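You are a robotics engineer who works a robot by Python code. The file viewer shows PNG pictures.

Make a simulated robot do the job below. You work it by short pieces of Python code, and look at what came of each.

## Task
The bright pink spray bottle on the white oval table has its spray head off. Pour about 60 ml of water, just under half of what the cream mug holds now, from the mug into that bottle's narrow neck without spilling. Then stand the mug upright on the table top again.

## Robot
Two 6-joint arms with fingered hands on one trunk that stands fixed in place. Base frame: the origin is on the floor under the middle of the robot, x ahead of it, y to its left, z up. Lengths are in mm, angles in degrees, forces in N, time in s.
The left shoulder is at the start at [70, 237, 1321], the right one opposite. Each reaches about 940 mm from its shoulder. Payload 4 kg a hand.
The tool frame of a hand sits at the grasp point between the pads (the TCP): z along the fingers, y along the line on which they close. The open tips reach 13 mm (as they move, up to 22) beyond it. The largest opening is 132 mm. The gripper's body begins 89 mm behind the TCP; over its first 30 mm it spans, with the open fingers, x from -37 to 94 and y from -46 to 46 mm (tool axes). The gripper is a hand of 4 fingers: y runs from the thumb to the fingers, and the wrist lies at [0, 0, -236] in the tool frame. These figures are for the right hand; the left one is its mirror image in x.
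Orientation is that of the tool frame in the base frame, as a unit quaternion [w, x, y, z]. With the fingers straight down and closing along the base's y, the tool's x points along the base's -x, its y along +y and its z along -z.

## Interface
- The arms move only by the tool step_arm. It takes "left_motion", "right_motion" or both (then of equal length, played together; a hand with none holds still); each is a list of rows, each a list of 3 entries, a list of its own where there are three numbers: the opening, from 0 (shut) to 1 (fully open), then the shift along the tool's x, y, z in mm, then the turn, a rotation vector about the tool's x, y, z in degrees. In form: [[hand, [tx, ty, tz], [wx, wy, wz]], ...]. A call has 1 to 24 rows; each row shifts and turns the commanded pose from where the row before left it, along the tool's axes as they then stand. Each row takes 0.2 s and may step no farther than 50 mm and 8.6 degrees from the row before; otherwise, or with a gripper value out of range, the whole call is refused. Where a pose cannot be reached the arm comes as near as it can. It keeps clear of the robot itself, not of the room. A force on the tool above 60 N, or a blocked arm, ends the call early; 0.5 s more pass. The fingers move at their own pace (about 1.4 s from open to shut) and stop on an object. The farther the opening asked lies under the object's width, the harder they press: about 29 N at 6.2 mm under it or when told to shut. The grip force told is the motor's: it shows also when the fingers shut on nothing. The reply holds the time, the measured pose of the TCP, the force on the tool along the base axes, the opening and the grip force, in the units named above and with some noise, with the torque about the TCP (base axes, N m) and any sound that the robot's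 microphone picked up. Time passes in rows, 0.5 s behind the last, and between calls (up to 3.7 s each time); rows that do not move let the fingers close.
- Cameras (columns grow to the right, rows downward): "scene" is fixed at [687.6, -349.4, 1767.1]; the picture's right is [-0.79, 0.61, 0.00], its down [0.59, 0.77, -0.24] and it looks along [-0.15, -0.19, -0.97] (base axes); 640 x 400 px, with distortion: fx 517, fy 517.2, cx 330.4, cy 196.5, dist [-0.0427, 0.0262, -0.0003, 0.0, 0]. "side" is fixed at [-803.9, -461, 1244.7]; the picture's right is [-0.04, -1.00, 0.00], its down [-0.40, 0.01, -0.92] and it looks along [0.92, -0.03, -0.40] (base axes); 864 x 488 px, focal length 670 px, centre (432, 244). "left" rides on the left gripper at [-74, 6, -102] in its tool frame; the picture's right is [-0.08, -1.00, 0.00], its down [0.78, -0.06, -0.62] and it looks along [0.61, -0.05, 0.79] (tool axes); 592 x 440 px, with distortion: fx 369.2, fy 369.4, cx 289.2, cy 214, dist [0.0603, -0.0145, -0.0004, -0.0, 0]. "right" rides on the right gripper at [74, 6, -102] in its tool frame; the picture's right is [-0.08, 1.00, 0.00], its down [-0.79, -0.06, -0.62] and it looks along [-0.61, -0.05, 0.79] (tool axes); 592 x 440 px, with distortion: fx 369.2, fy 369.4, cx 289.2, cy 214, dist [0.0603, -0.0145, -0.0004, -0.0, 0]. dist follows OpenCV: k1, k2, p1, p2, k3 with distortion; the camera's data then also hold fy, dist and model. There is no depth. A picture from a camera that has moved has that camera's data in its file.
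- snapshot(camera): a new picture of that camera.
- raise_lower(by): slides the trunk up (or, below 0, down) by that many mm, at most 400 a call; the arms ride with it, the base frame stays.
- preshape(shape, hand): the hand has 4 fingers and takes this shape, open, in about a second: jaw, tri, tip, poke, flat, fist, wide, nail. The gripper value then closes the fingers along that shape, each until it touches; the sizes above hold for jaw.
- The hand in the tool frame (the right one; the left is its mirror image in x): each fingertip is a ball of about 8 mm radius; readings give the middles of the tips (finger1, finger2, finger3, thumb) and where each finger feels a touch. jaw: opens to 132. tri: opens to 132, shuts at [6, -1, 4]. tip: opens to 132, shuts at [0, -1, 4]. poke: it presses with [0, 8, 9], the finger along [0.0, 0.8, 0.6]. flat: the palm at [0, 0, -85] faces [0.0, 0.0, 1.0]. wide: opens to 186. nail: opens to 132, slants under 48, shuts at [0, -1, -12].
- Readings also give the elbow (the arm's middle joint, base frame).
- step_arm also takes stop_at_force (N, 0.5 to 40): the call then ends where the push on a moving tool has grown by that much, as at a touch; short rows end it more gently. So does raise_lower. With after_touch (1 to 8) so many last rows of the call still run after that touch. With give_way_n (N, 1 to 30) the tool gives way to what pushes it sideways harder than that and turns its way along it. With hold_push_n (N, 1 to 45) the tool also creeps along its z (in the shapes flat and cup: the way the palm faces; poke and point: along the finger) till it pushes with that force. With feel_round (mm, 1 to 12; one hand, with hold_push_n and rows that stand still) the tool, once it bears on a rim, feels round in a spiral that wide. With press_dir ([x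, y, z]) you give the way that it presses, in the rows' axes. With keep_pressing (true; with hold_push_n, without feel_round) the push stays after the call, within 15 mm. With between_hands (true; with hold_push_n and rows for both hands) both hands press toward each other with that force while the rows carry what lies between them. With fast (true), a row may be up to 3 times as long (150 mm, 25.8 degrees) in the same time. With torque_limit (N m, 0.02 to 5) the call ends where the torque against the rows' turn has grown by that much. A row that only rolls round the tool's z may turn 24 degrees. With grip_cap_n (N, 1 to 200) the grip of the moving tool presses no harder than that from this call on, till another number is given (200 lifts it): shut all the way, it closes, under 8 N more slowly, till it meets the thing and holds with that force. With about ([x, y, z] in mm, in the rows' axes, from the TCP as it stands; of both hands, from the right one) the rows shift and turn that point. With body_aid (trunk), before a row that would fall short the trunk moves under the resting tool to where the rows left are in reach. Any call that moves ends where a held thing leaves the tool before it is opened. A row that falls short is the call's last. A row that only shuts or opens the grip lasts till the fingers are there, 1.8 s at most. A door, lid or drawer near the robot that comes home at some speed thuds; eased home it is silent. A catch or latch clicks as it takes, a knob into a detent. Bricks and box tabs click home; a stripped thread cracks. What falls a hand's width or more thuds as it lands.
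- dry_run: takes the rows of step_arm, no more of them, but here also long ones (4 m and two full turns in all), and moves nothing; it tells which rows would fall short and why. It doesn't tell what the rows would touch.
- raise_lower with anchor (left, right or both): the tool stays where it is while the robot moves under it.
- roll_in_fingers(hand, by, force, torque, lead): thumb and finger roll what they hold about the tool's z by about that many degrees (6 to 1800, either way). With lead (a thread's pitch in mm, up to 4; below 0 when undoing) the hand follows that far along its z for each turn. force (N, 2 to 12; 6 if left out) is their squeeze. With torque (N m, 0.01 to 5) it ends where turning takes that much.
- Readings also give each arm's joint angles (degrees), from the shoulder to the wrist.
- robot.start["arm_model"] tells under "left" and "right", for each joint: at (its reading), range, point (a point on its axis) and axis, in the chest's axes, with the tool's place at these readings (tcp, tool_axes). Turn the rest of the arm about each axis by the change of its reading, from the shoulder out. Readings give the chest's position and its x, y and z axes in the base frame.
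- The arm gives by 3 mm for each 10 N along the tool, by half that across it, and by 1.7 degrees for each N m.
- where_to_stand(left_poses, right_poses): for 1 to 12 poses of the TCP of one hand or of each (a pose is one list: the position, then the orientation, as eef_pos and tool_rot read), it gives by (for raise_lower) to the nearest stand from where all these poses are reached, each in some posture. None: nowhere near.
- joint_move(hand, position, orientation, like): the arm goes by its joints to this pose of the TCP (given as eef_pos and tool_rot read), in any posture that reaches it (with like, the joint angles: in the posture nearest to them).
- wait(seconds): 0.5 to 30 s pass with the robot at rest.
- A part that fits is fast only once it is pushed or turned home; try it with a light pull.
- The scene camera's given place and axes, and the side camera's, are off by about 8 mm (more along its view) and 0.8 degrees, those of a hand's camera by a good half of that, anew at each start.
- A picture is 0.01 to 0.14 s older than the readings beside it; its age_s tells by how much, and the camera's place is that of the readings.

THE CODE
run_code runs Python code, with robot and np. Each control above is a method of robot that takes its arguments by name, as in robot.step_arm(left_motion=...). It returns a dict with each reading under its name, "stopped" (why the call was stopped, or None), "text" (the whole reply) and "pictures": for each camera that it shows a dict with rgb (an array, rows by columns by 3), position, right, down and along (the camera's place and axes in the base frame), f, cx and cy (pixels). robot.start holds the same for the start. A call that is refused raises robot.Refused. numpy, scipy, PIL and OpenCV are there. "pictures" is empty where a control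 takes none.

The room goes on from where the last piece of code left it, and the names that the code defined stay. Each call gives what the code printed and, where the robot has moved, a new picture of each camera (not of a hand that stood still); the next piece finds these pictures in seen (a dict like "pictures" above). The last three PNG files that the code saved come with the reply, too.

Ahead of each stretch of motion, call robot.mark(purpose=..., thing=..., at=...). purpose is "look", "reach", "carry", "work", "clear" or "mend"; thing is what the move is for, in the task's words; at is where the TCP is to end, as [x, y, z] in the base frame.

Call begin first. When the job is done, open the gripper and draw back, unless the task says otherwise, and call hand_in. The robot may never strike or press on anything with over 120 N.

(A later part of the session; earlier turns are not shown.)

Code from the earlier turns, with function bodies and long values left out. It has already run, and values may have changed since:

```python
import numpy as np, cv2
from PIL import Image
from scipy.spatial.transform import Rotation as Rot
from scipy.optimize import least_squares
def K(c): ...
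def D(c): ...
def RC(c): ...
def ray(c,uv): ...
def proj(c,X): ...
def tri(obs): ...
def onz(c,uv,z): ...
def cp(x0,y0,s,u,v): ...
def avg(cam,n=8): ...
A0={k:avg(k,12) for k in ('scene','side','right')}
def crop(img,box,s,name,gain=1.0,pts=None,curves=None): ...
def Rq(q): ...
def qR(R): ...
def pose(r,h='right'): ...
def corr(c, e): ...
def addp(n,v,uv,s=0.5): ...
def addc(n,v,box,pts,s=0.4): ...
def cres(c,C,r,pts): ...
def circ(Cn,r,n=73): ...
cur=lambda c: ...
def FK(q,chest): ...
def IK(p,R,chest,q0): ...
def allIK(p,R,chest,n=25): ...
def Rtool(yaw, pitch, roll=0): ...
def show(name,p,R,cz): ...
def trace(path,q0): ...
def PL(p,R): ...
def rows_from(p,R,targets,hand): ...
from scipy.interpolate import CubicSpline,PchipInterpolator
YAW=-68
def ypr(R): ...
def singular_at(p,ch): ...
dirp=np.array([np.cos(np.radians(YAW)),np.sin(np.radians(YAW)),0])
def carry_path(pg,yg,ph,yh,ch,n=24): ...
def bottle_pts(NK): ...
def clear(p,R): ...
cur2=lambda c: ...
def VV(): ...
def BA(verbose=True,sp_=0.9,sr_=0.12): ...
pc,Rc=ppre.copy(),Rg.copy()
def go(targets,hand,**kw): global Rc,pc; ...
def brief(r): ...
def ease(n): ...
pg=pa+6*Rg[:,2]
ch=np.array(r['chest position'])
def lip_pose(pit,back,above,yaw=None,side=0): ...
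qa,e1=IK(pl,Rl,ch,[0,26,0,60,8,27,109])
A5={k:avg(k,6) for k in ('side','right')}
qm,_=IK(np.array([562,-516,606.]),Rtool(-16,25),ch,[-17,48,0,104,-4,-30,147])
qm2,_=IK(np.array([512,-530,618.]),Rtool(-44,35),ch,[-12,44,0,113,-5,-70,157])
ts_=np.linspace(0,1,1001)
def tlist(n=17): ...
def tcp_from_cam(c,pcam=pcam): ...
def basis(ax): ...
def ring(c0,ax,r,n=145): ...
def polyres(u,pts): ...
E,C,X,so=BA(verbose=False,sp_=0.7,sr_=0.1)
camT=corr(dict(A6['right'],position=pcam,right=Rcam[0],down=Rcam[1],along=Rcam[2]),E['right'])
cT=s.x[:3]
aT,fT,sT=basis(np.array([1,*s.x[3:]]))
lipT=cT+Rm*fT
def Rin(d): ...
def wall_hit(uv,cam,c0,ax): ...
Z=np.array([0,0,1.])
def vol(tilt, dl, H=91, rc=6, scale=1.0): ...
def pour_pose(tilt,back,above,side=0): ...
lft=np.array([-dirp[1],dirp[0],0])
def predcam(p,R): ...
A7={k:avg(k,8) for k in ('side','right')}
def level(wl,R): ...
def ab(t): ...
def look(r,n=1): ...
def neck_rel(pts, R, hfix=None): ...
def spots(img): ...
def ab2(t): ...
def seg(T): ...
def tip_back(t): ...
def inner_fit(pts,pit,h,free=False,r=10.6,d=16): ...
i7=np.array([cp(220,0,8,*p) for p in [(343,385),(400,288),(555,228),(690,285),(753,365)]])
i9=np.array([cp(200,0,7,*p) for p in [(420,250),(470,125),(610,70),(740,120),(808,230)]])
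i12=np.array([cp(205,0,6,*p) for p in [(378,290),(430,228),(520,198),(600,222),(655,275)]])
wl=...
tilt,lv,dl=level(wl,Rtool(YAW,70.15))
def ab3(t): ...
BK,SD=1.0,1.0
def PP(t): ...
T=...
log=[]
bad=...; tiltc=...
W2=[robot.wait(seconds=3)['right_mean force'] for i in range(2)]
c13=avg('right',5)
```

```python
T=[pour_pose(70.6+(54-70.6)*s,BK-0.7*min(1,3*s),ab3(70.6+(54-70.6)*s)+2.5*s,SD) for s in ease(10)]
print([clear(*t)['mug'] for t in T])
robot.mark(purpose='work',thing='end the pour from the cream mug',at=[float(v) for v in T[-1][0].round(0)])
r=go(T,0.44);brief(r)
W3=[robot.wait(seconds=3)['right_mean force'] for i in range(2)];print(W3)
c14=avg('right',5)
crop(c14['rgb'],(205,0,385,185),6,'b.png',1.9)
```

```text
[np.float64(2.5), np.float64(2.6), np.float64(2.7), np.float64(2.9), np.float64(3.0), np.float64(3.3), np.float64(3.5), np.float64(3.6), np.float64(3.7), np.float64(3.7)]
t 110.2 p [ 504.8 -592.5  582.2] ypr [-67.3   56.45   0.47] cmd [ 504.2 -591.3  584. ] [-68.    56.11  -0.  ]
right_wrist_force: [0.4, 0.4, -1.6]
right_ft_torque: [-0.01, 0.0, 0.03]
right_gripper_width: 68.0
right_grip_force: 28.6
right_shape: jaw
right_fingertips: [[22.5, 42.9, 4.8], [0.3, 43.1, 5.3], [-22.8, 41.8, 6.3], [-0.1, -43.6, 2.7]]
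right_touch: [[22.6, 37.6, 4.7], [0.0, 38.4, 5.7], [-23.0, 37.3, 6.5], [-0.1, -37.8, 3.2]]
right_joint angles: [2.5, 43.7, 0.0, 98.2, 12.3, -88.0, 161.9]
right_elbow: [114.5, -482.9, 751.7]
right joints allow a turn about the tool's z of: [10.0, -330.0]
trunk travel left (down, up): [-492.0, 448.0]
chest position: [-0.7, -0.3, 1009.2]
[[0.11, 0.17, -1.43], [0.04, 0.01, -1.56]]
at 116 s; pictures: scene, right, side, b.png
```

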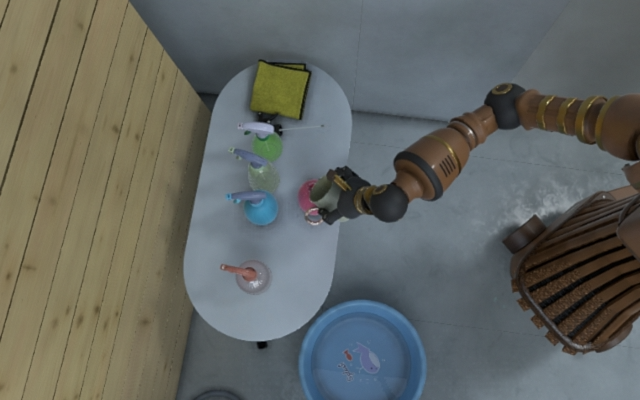

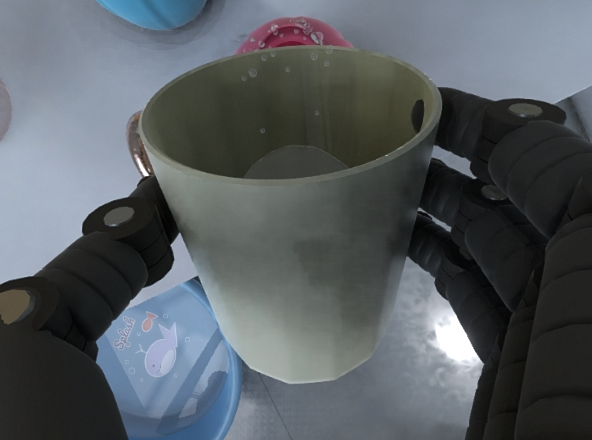

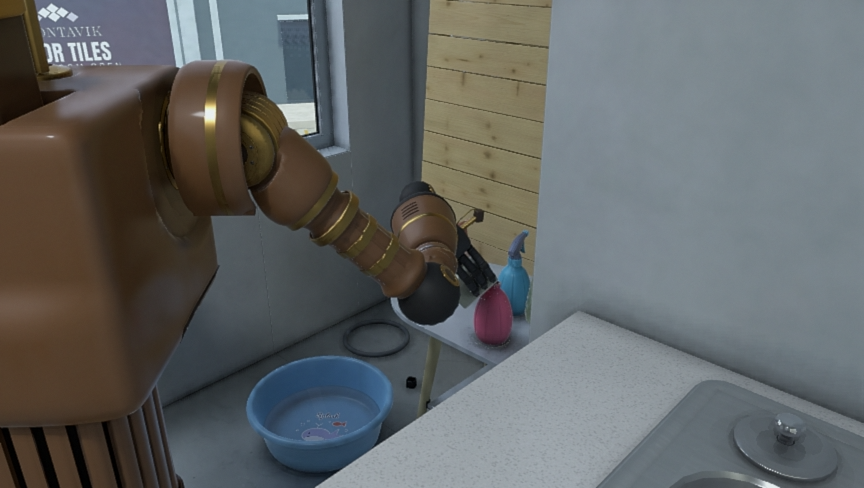

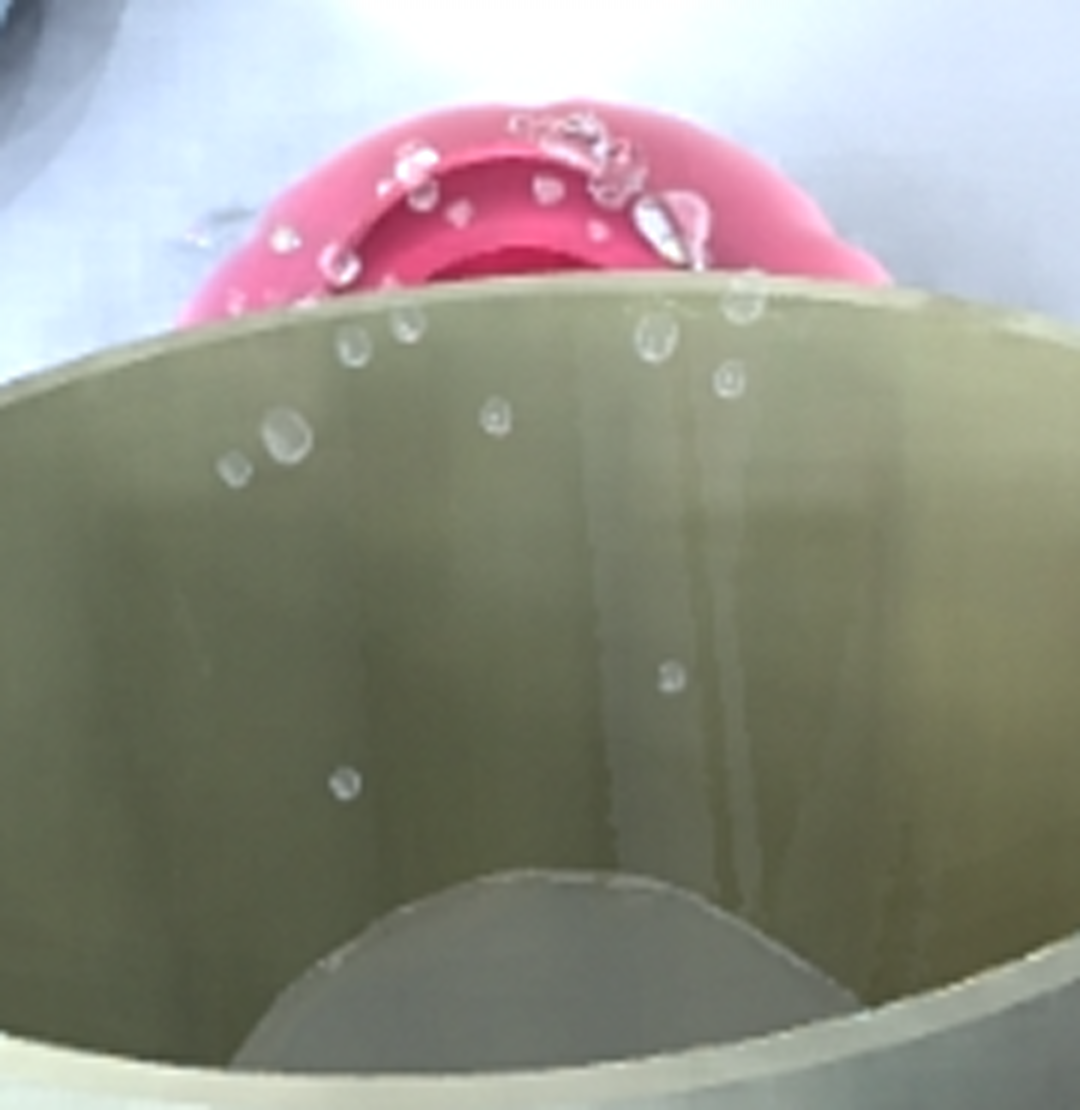

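```python
from scipy.ndimage import map_coordinates
def inner_edge(img,c0,ax,r=36.9):
    u=proj(camT,ring(c0,ax,r,49))[:-1];cen=u.mean(0);g=np.asarray(img,float).mean(2);out=[]
    tan=np.roll(u,-1,0)-np.roll(u,1,0);nr=np.c_[tan[:,1],-tan[:,0]];nr/=np.linalg.norm(nr,axis=1)[:,None];nr*=np.sign(((u-cen)*nr).sum(1))[:,None]
    for p,n in zip(u,nr):
        s_=np.arange(-7,7,0.1);v=map_coordinates(g,[p[1]+n[1]*s_,p[0]+n[0]*s_],order=3);dv=np.gradient(v);i=np.argmax(dv>0.6*dv.max());j=i+np.argmax(dv[i:i+15]);out.append(p+n*s_[j])
    return np.array(out)
def fit_rim(img):
    e=inner_edge(img,cT,aT);s=least_squares(lambda x:polyres(proj(camT,ring(x[:3],np.array([1,x[3],x[4]]),36.9)),e),[34,0,2,0,0],loss='soft_l1',f_scale=0.4);return s.x,e
for nm,c in (('r5',A5['right']),('r7',A7['right']),('c13',c13),('c14',c14)):
    x,e=fit_rim(c['rgb']);print(nm,x[:3].round(2),np.degrees(x[3:]).round(2))
    if nm=='r5':xr=x
cT0,aT0=cT.copy(),aT.copy()
cT=cT0+x[:3]-xr[:3];aT,fT,sT=basis(aT0/aT0[0]+np.r_[0,x[3:]-xr[3:]]);print(cT,aT)
wl=[cp(205,0,6,*p) for p in [(235,1060),(325,965),(410,905),(530,870),(640,876),(740,925),(855,1000)]]
tilt,lv,dl=level(wl,Rtool(YAW,56.4));print(tilt,dl.round(1),[round(vol(tilt,np.median(dl),H),1) for H in (88,90,92)])
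sdn=avg('side',10);scn=avg('scene',8)
a=crop(A7['side']['rgb'],(455,265,530,365),8,None,1.8);b=crop(sdn['rgb'],(455,265,530,365),8,None,1.8);Image.fromarray(np.hstack([a,b])).save('a.png')
crop(c14['rgb'],(130,35,450,190),4,'b.png',1.6,curves=[proj(camT,ring(cT,aT,38))])
```

```text
r5 [33.96  0.24  1.44] [ 0.09 -1.9 ]
r7 [34.69 -0.21 -0.06] [ 0.52 -2.07]
c13 [34.81 -0.16 -0.08] [ 0.69 -2.1 ]
c14 [34.74 -0.05 -0.72] [ 0.63 -3.15]
[34.75382718  0.00834111 -0.26889742] [ 0.99819195  0.01267696 -0.05875477]
53.034853971666195 [37.  37.2 36.8 36.5 36.  36.1 34.1] [46.3, 50.7, 55.2]
at 116 s; pictures: a.png, b.png
```

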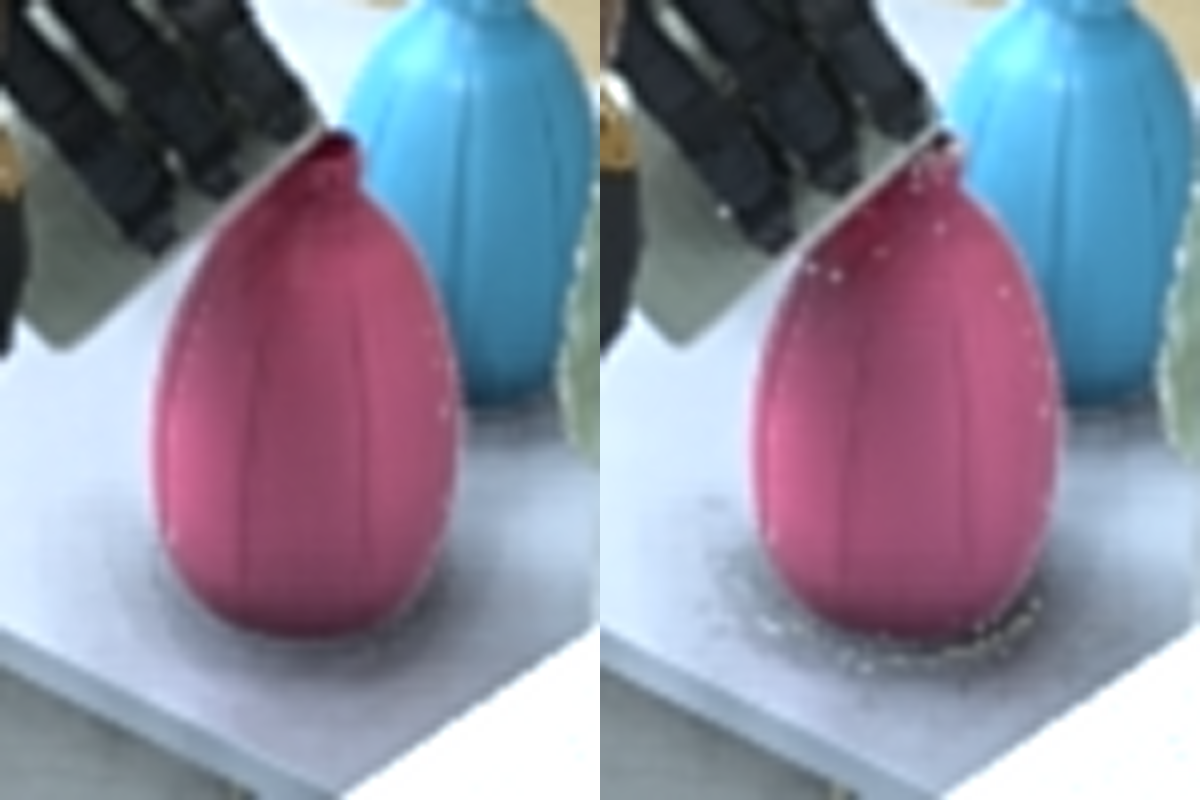

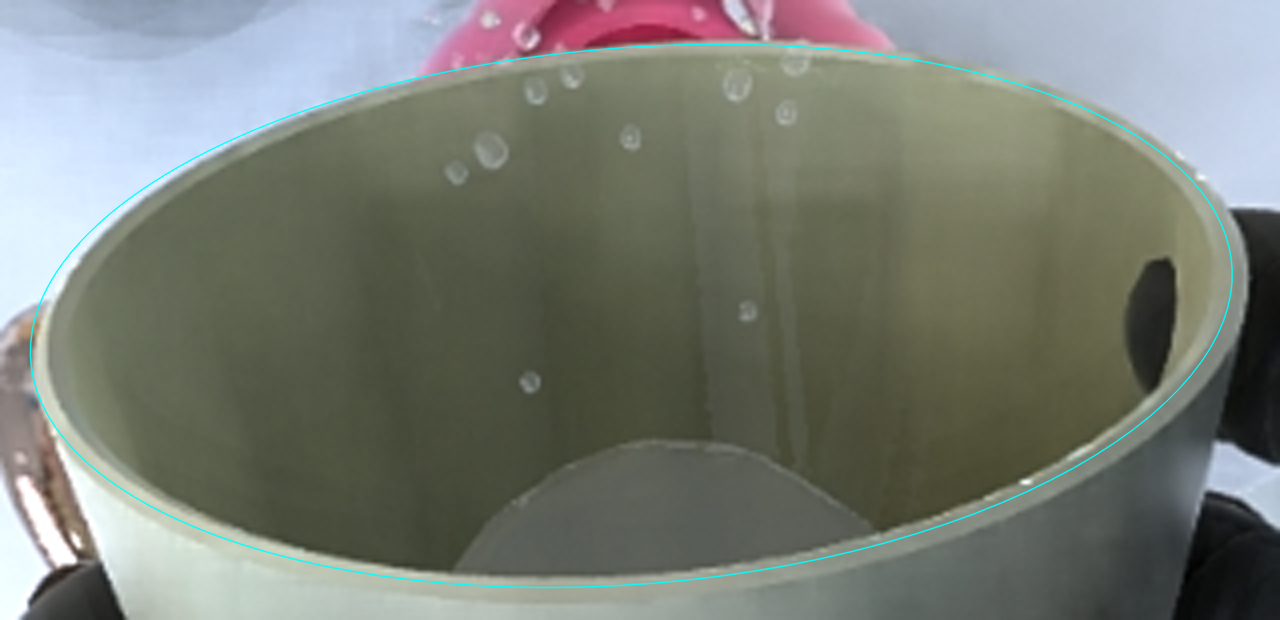

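```python
cT=cT0+[0,0,-0.7];aT,fT,sT=basis(aT0/aT0[0]+[0,0,-0.019])
qn,_=IK(pc,Rc,ch,r['right_joint angles'])
pw,Rw=pour_pose(44,22,40,3);Rw=Rtool(-62,46);qw,_=IK(pw+[2,0,0],Rw,ch,qn)
qm2b,_=IK(np.array([524,-540,620.]),Rtool(-38,34),ch,qm2)
pl2,Rl2=pg+[-10,0,62],Rtool(-4.5,5);qa2,_=IK(pl2,Rl2,ch,qa)
js2=CubicSpline([0,0.2,0.45,0.69,1],np.array([qn,qw,qm2b,qm,qa2]),bc_type='natural')
t0=ts_[np.abs(js2(ts_)[:,5]).argmin()];print('cross',t0,js2(t0).round(1))
def mk2(tl,off):
    T=[]
    for t in tl:
        p,R,_=FK(js2(t),ch);w=np.exp(-((t-t0)/0.12)**2)*min(1,(1-t)/0.05)
        T.append((p,Rot.from_euler('z',off*w,degrees=True).as_matrix()@R))
    T[-1]=(pl2,Rl2);return T
for a,b in ((0.025,0.075),(0.05,0.05),(0.075,0.025)):
    tl=np.r_[0.012,0.04,np.linspace(0.08,t0-a,15),np.linspace(t0+b,0.985,3),1]
    mx=max(np.linalg.norm(x[2]) for x in rows_from(pc,Rc,mk2(tl,0.7),0.44))
    print(a,b,round(mx,1),[(off,robot.dry_run(right_motion=rows_from(pc,Rc,mk2(tl,off),0.44))['text'].startswith('every')) for off in (-0.9,-0.5,-0.1,0.3,0.7,1.1,1.5,1.9)])
for t,(p,R) in zip(tl,mk2(tl,0.7)):print(round(t,3),js2(t).round(0),p.round(0),ypr(R).round(1),clear(p,R))
```

```text
cross 0.897 [-11.3  38.4   0.   85.2   5.1  -0.1 125.2]
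0.025 0.075 9.3 [(-0.9, False), (-0.5, False), (-0.1, False), (0.3, False), (0.7, True), (1.1, True), (1.5, False), (1.9, False)]
0.05 0.05 8.7 [(-0.9, False), (-0.5, False), (-0.1, False), (0.3, False), (0.7, True), (1.1, True), (1.5, True), (1.9, True)]
0.075 0.025 8.3 [(-0.9, False), (-0.5, False), (-0.1, True), (0.3, True), (0.7, True), (1.1, True), (1.5, False), (1.9, False)]
0.012 [  3.  43.   0.  99.  10. -89. 162.] [ 504. -590.  585.] [-67.9  55.5  -0.1] {'mug': np.float64(5.3), 'handle': 30, 'fing': 45, 'low': 102, 'tilt': 56}
0.04 [  2.  42.   0. 100.   8. -89. 162.] [ 503. -586.  586.] [-67.5  54.1  -0.3] {'mug': np.float64(9.3), 'handle': 34, 'fing': 48, 'low': 103, 'tilt': 54}
0.08 [  1.  41.   0. 102.   6. -88. 162.] [ 501. -581.  589.] [-66.8  52.1  -0.4] {'mug': np.float64(15.4), 'handle': 40, 'fing': 52, 'low': 105, 'tilt': 52}
0.133 [ -1.  41.   0. 104.   3. -88. 162.] [ 500. -575.  594.] [-65.3  49.4  -0.3] {'mug': np.float64(23.6), 'handle': 48, 'fing': 58, 'low': 109, 'tilt': 49}
0.186 [ -3.  41.   0. 107.  -0. -86. 161.] [ 499. -570.  599.] [-62.8  46.7  -0.1] {'mug': np.float64(31.3), 'handle': 57, 'fing': 64, 'low': 113, 'tilt': 47}
0.239 [ -5.  41.   0. 109.  -2. -83. 161.] [ 501. -566.  604.] [-59.2  44.    0.1] {'mug': np.float64(38.1), 'handle': 66, 'fing': 67, 'low': 117, 'tilt': 44}
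0.292 [ -8.  42.   0. 111.  -3. -79. 160.] [ 504. -561.  609.] [-54.5  41.4   0.2] {'mug': np.float64(44.5), 'handle': 76, 'fing': 67, 'low': 122, 'tilt': 41}
0.345 [-10.  44.   0. 112.  -4. -74. 159.] [ 510. -555.  613.] [-49.2  38.9   0.2] {'mug': np.float64(51.0), 'handle': 87, 'fing': 68, 'low': 126, 'tilt': 39}
0.398 [-13.  45.   0. 113.  -4. -69. 158.] [ 516. -547.  617.] [-43.5  36.4   0.1] {'mug': np.float64(57.6), 'handle': 99, 'fing': 68, 'low': 130, 'tilt': 36}
0.451 [-15.  47.   0. 114.  -5. -63. 157.] [ 524. -540.  620.] [-37.9  34.   -0. ] {'mug': np.float64(63.8), 'handle': 111, 'fing': 67, 'low': 133, 'tilt': 34}
0.504 [-17.  48.   0. 113.  -6. -56. 157.] [ 532. -533.  622.] [-32.6  31.4   0. ] {'mug': np.float64(66.6), 'handle': 122, 'fing': 67, 'low': 135, 'tilt': 31}
0.557 [-18.  49.   0. 112.  -7. -50. 156.] [ 541. -527.  622.] [-27.7  29.1   0. ] {'mug': np.float64(68.9), 'handle': 132, 'fing': 68, 'low': 136, 'tilt': 29}
0.61 [-19.  49.   0. 110.  -8. -43. 155.] [ 550. -522.  619.] [-22.9  27.2  -0. ] {'mug': np.float64(69.9), 'handle': 140, 'fing': 68, 'low': 133, 'tilt': 27}
0.663 [-19.  49.   0. 108.  -8. -36. 153.] [ 558. -518.  611.] [-18.3  25.6  -0. ] {'mug': np.float64(68.9), 'handle': 143, 'fing': 68, 'low': 125, 'tilt': 26}
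0.716 [-18.  47.   0. 104.  -7. -28. 149.] [ 566. -515.  600.] [-13.8  24.4   0.1] {'mug': np.float64(66.6), 'handle': 144, 'fing': 66, 'low': 114, 'tilt': 24}
0.769 [-17.  45.   0.  99.  -5. -20. 144.] [ 574. -512.  586.] [-9.5 22.9  0.4] {'mug': np.float64(64.7), 'handle': 144, 'fing': 60, 'low': 100, 'tilt': 23}
0.822 [-15.  43.   0.  94.  -1. -12. 137.] [ 582. -510.  571.] [-5.7 20.5  0.9] {'mug': np.float64(63.5), 'handle': 145, 'fing': 54, 'low': 87, 'tilt': 21}
0.922 [-10.  37.   0.  82.   7.   4. 121.] [ 597. -509.  549.] [-2.2 12.9  1.1] {'mug': np.float64(67.8), 'handle': 148, 'fing': 43, 'low': 67, 'tilt': 13}
0.954 [ -8.  35.   0.  78.  11.   9. 115.] [ 601. -510.  543.] [-2.5  9.8  0.8] {'mug': np.float64(69.5), 'handle': 149, 'fing': 41, 'low': 63, 'tilt': 10}
0.985 [ -7.  32.   0.  74.  14.  14. 110.] [ 605. -511.  538.] [-3.7  6.6  0.3] {'mug': np.float64(70.5), 'handle': 149, 'fing': 39, 'low': 60, 'tilt': 7}
1.0 [ -6.  31.   0.  72.  15.  17. 107.] [ 606. -511.  536.] [-4.5  5.   0. ] {'mug': np.float64(70.7), 'handle': 148, 'fing': 38, 'low': 59, 'tilt': 5}
at 116 s; pictures: scene, side
```

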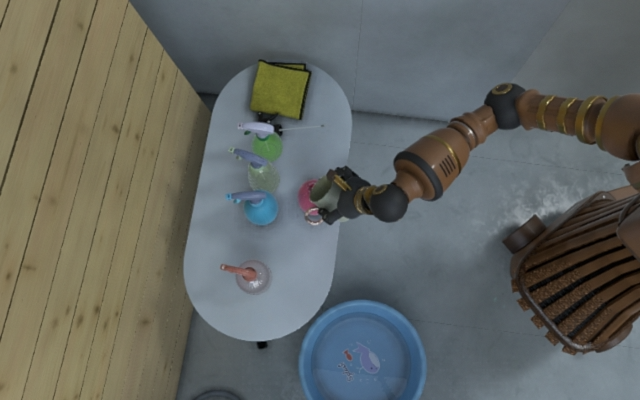

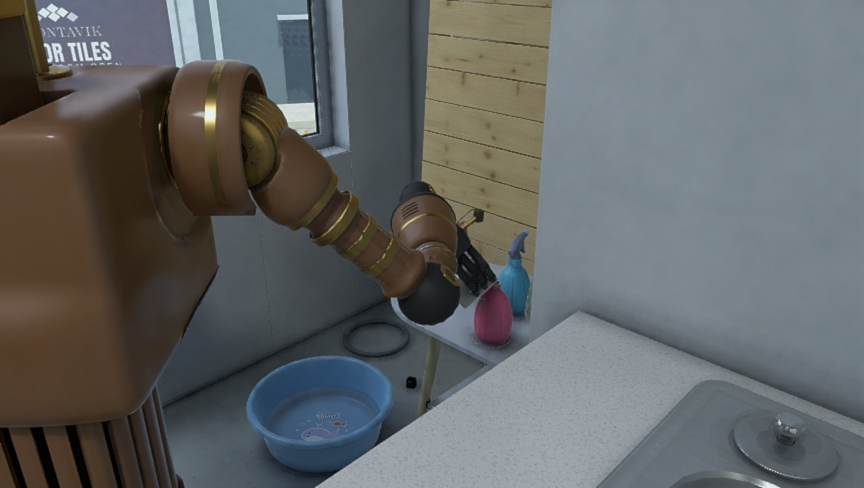

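```python
a,b=0.075,0.025
tl=np.r_[0.012,0.04,np.linspace(0.08,t0-a,15),np.linspace(t0+b,0.985,3)[:2],1]
Rp_=Rtool(-6,3.1);pp_=pg+[1.0,0,0]
T=mk2(tl,0.55)+[(pp_+[-6,0,47],Rtool(-5.3,3.9)),(pp_+[-3,0,32],Rtool(-5.8,3.3)),(pp_+[-1,0,21],Rp_),(pp_+[0,0,15],Rp_)]
d=robot.dry_run(right_motion=rows_from(pc,Rc,T,0.44))['text'];print(len(T),d[:30]);assert d.startswith('every')
robot.mark(purpose='carry',thing='cream mug back onto the table top',at=[float(v) for v in pp_.round(0)])
r=go(T,0.44);brief(r)
A15={k:avg(k,8) for k in ('scene','side','right')}
crop(A15['scene']['rgb'],(270,160,380,300),8,'a.png',1.5)
crop(A15['side']['rgb'],(455,270,530,365),10,'b.png',1.8)
```

```text
24 every row is in reach
right fi
t 121.8 p [ 615.8 -511.5  484.9] ypr [-5.91  3.51  0.39] cmd [ 616.6 -511.3  488.6] [-6.   3.1  0. ]
right_wrist_force: [0.3, -0.3, -1.6]
right_ft_torque: [0.02, 0.04, -0.01]
right_gripper_width: 67.9
right_grip_force: 29.8
right_shape: jaw
right_fingertips: [[22.5, 42.9, 4.8], [0.3, 43.1, 5.3], [-22.8, 41.8, 6.3], [-0.1, -43.6, 2.7]]
right_touch: [[22.6, 37.2, 5.1], [-0.1, 37.8, 5.0], [-23.3, 37.6, 5.8], [-0.4, -36.8, 2.7]]
right_joint angles: [1.4, 25.9, 0.0, 56.4, 6.9, 26.8, 110.3]
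right_elbow: [108.9, -393.7, 688.6]
right joints allow a turn about the tool's z of: [60.0, -280.0]
trunk travel left (down, up): [-492.0, 448.0]
chest position: [-0.6, -0.3, 1009.2]
at 122 s; pictures: scene, right, side, a.png, b.png
```

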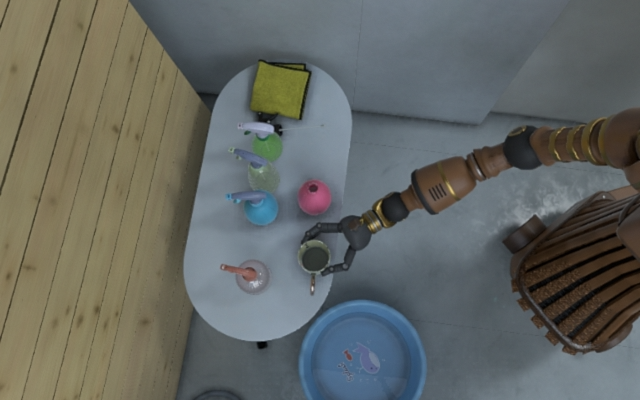

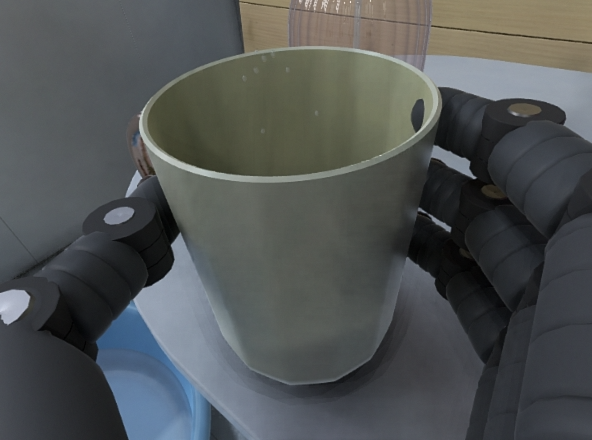

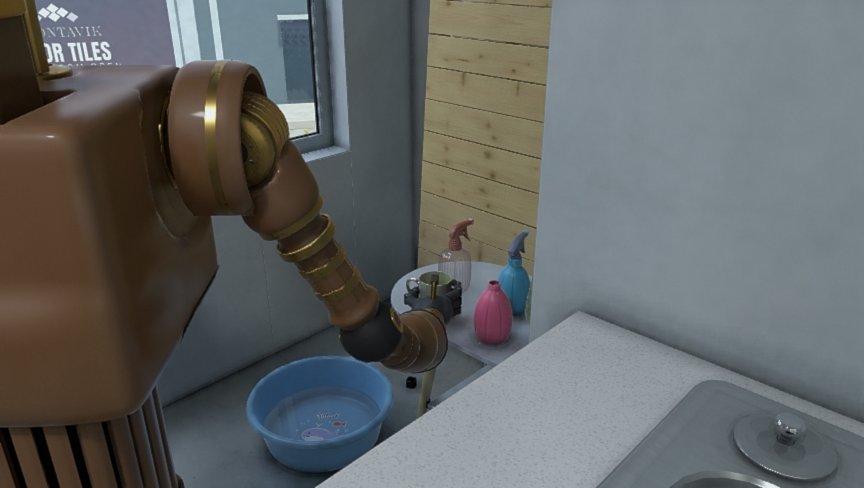

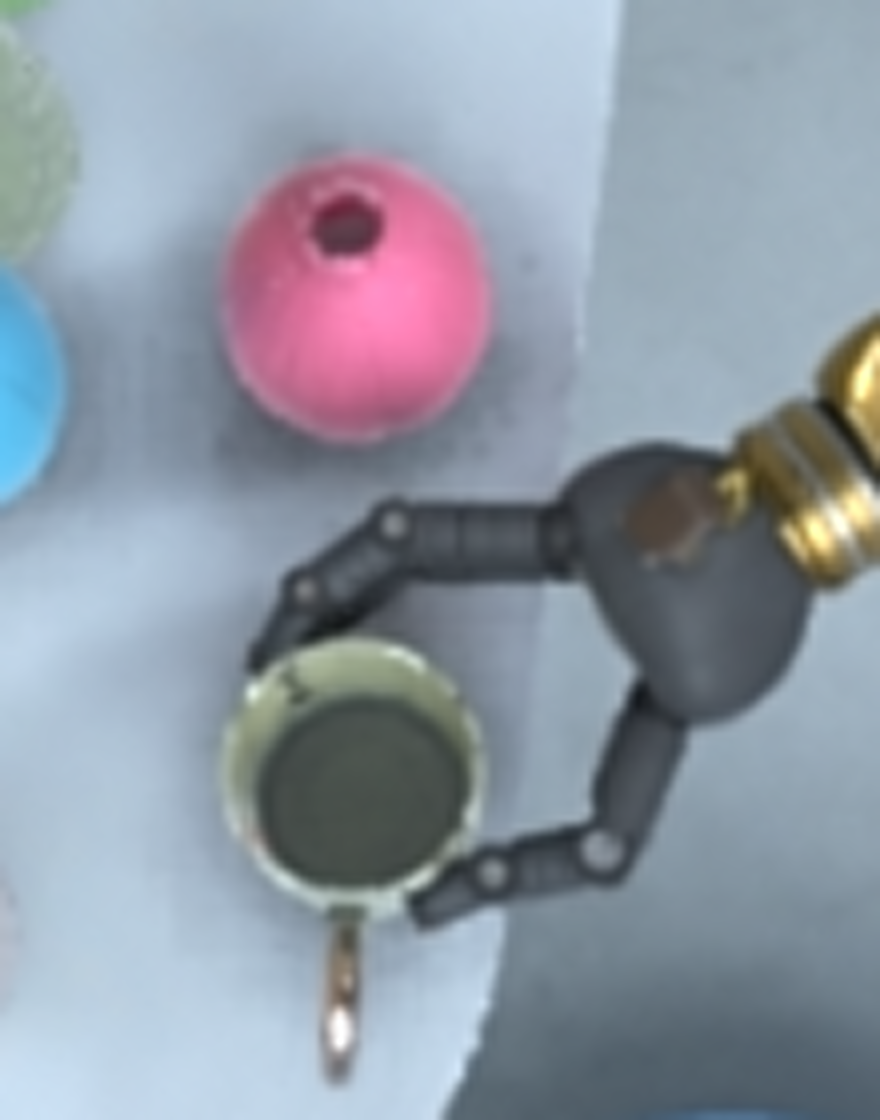

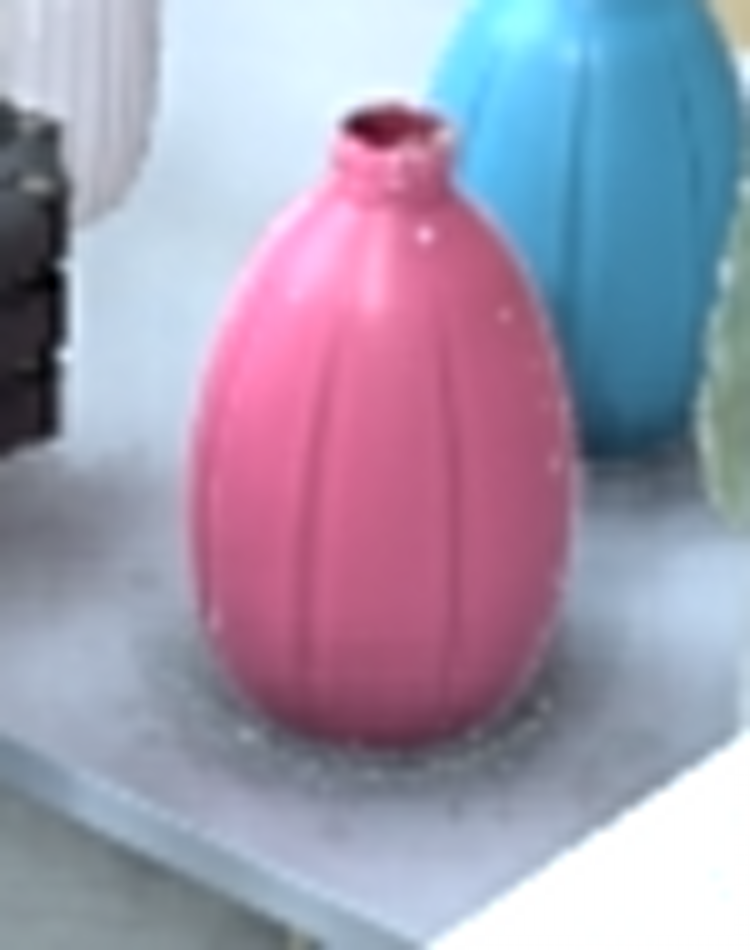

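```python
T=[(pp_+[0,0,z],Rp_) for z in (11,7.5,5,3.5,2,1,0,-1,-2)]
r=go(T,0.44,stop_at_force=2.5);brief(r)
```

```text
STOPPED stopped in row 8 (right hand): the force on the tool changed by as much as was asked; the commanded pose now lies on the row's line, as far along as the tool got
t 123.9 p [ 616.2 -511.7  473.2] ypr [-5.83  3.67  0.3 ] cmd [ 616.6 -511.3  488.6] [-6.   3.1  0. ]
right_wrist_force: [-0.2, 0.1, -0.8]
right_ft_torque: [-0.03, -0.02, -0.01]
right_gripper_width: 67.9
right_grip_force: 29.0
right_shape: jaw
right_fingertips: [[22.5, 42.9, 4.8], [0.3, 43.1, 5.3], [-22.8, 41.8, 6.3], [-0.1, -43.6, 2.7]]
right_touch: [[23.0, 37.8, 4.8], [0.3, 37.2, 4.6], [-22.9, 37.1, 5.2], [0.5, -37.2, 2.4]]
right_joint angles: [3.3, 25.0, 0.0, 52.0, 5.0, 29.4, 111.0]
right_elbow: [119.2, -387.7, 687.6]
right joints allow a turn about the tool's z of: [60.0, -280.0]
trunk travel left (down, up): [-492.0, 448.0]
chest position: [-0.7, -0.2, 1009.2]
stopped in row 8 (right hand): the force on the tool changed by as much as was asked; the commanded pose now lies on the row's line, as far along as the tool got
at 124 s; pictures: scene, right, side
```

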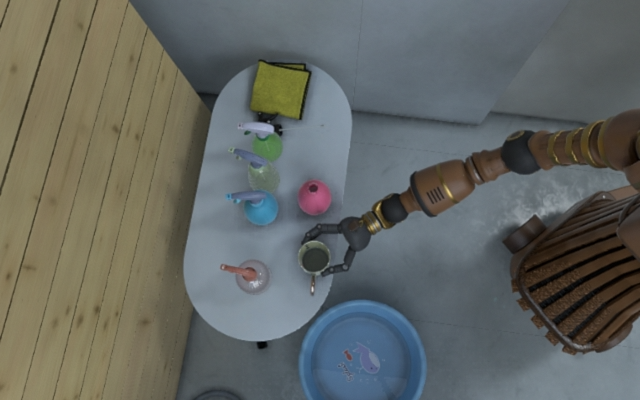

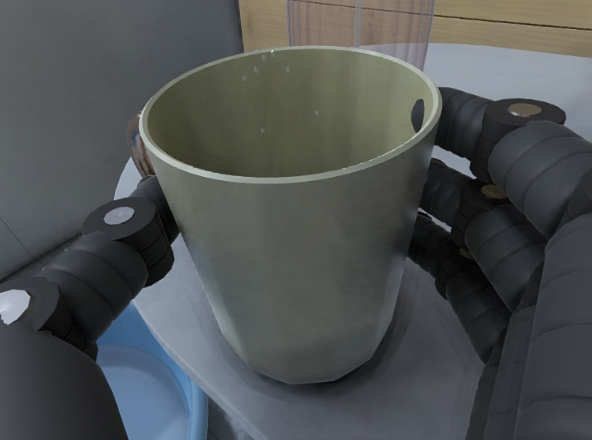

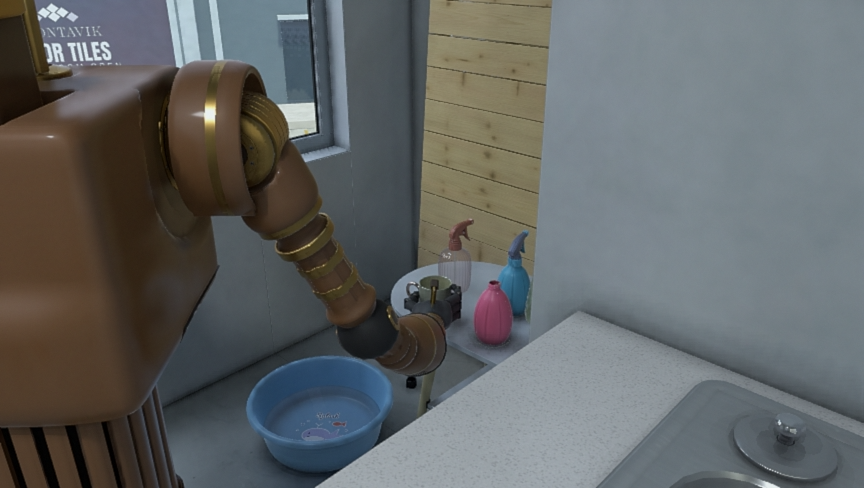

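```python
pc,Rc=pp_+[0,0,-0.3],Rp_.copy()
back=-np.array([np.cos(np.radians(-6)),np.sin(np.radians(-6)),0])
pa=pc.copy();pe=pa+150*back+[0,0,15]
robot.mark(purpose='clear',thing='cream mug',at=[float(v) for v in (pe+[0,0,300]).round(0)])
T=[(pa,Rc)]*3+[(pa+150*s*back+[0,0,15*s*s],Rc) for s in ease(9)]
r=go(T,[0.56,0.68,0.78]+[0.78]*9);brief(r)
r=robot.raise_lower(by=300);pc=pc+[0,0,300];brief(r)
A16={k:avg(k,8) for k in ('scene','side','right')}
crop(A16['right']['rgb'],(250,265,510,440),5,'a.png',1.4)
a=crop(A0['scene']['rgb'],(200,40,370,310),4,None,1.4);b=crop(A16['scene']['rgb'],(200,40,370,310),4,None,1.4);Image.fromarray(np.hstack([a,b])).save('b.png')
```

```text
t 128.0 p [ 466.8 -495.8  487.8] ypr [-5.91  3.59  0.38] cmd [ 467.4 -495.6  488.3] [-6.   3.1  0. ]
right_wrist_force: [0.5, 0.9, -0.2]
right_ft_torque: [-0.03, 0.03, 0.0]
right_gripper_width: 102.1
right_grip_force: 0.0
right_shape: jaw
right_fingertips: [[22.6, 58.5, 5.0], [-0.4, 58.8, 6.1], [-23.4, 59.0, 5.3], [0.2, -61.1, 4.7]]
right_joint angles: [-24.9, 31.0, 0.0, 78.7, 32.3, 30.9, 92.1]
right_elbow: [-30.1, -416.6, 714.9]
right joints allow a turn about the tool's z of: [80.0, -260.0]
trunk travel left (down, up): [-492.0, 448.0]
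chest position: [-0.8, -0.2, 1009.2]
t 132.2 p [ 467.  -495.9  787. ] ypr [-5.99  3.59  0.3 ] cmd [ 467.4 -495.6  788.3] [-6.   3.1  0. ]
right_wrist_force: [-0.3, 0.2, 0.5]
right_ft_torque: [0.03, -0.03, 0.01]
right_gripper_width: 102.1
right_grip_force: 0.0
right_shape: jaw
right_fingertips: [[22.6, 58.5, 5.0], [-0.4, 58.8, 6.1], [-23.4, 59.0, 5.3], [0.2, -61.1, 4.7]]
right_joint angles: [-25.2, 31.3, 0.0, 79.2, 33.0, 30.7, 91.7]
right_elbow: [-29.8, -420.9, 1015.2]
trunk travel left (down, up): [-792.0, 148.0]
chest position: [0.1, -0.3, 1306.6]
at 132 s; pictures: scene, right, left, side, a.png, b.png
```

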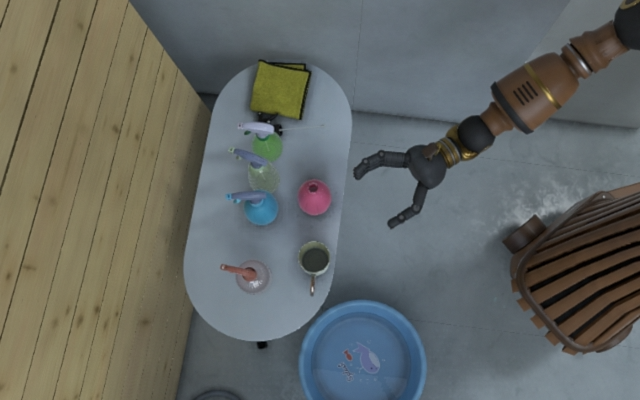

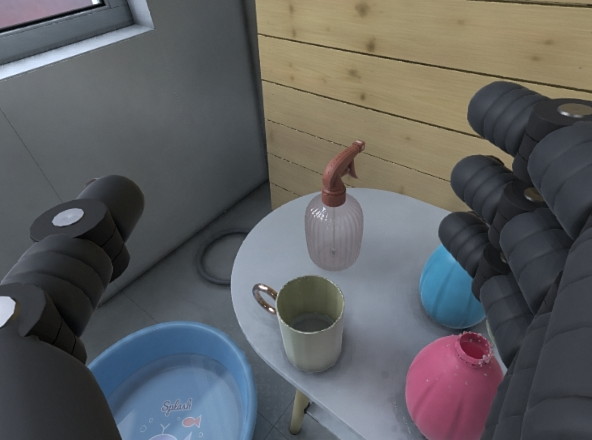

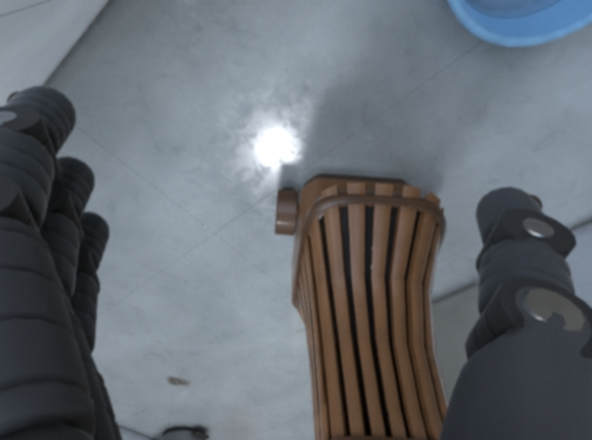

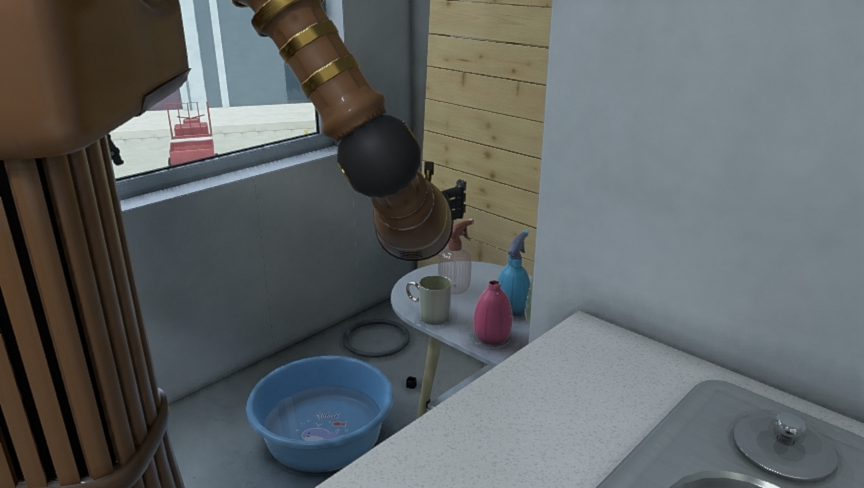

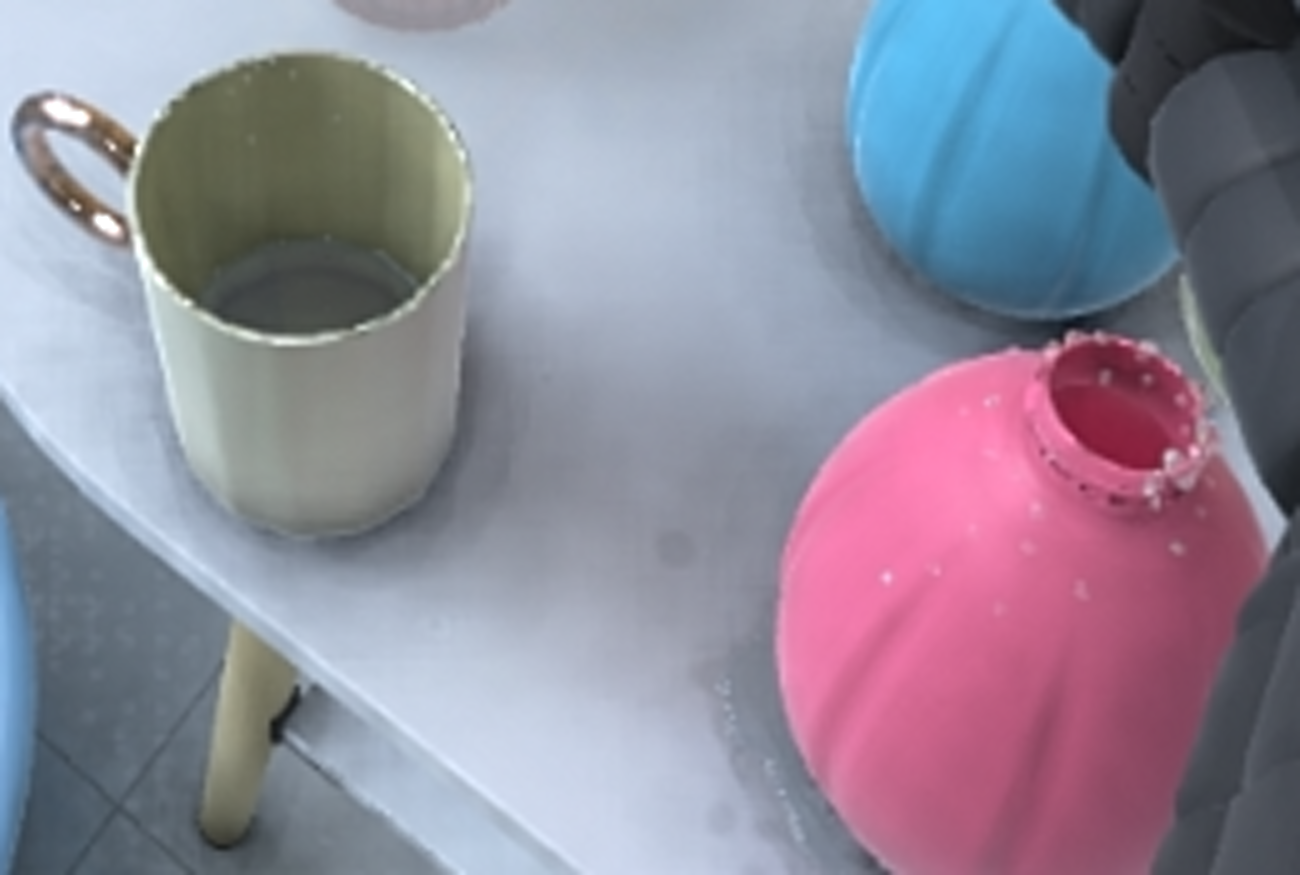

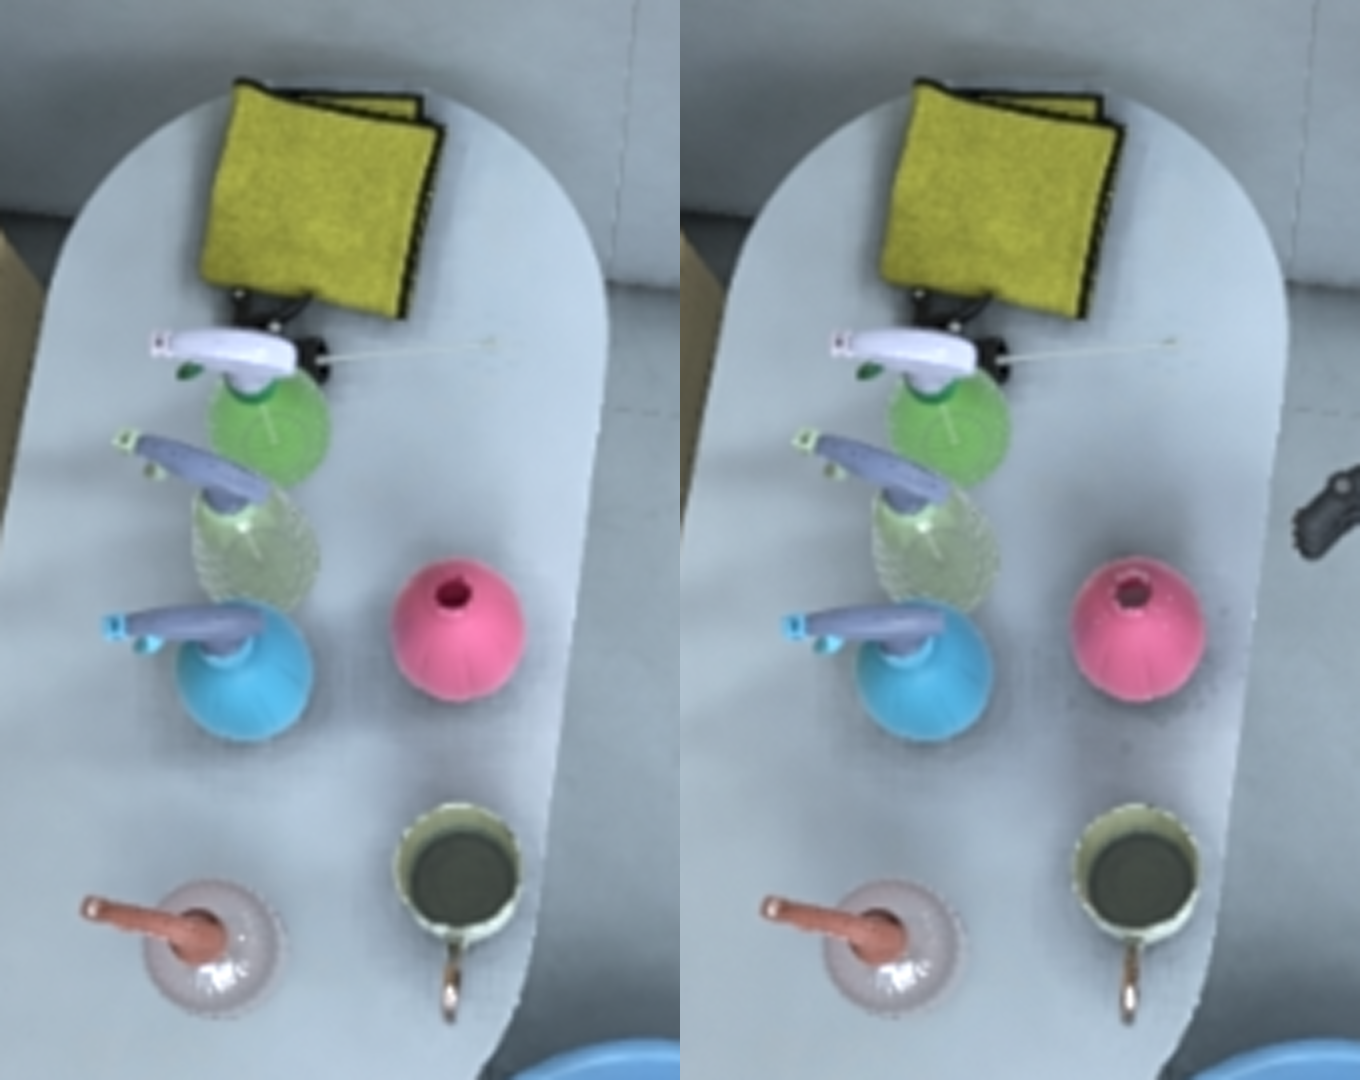

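```python
cam=corr(A16['right'],E['right'])
rp=np.array([cp(250,265,5,*p) for p in [(131,200),(470,195),(300,50),(295,342),(185,300),(425,290),(180,92),(420,92)]])
s=least_squares(lambda x:cres(cam,np.r_[x,507.4],38.1,rp),[619,-511]);print(s.x,np.abs(s.fun).max())
w=wall_hit([cp(250,265,5,*p) for p in [(213,272),(255,245),(300,237),(330,238),(380,252),(418,282)]],cam,np.r_[s.x,507.4],Z);d=-np.median(w[:,2]);print(w[:,2].round(1))
print('drop',d-59.4,'ml out',vol(0,59.4,90)-vol(0,d,90))
crop(A16['right']['rgb'],(270,270,352,345),12,'a.png',1.6,curves=[proj(cam,circ(np.r_[s.x,507.4-59.4],35.8))])
```

```text
[ 619.15167413 -510.32996741] 0.7037000859040383
[-73.5 -73.5 -74.9 -75.3 -75.  -76.2]
drop 15.596165903154152 ml out 62.024705277121626
at 132 s; pictures: a.png
```

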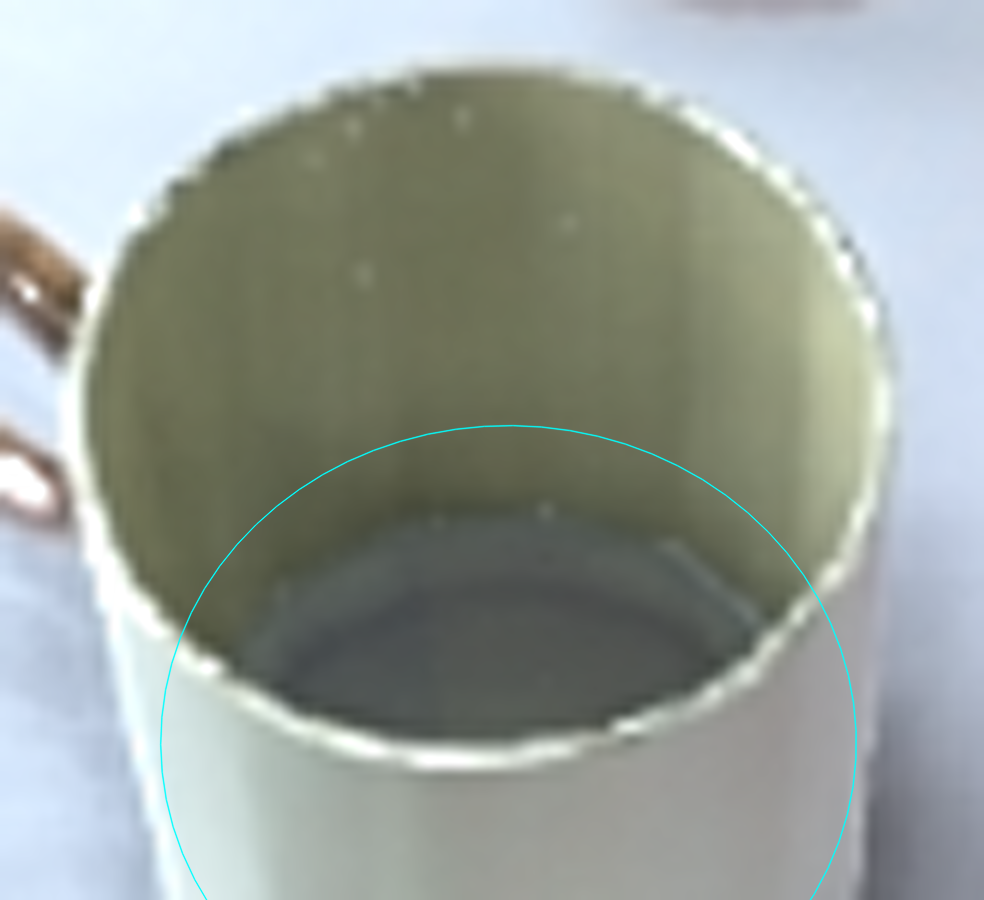

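Request:
hand_in()

```text
Handed in.
```

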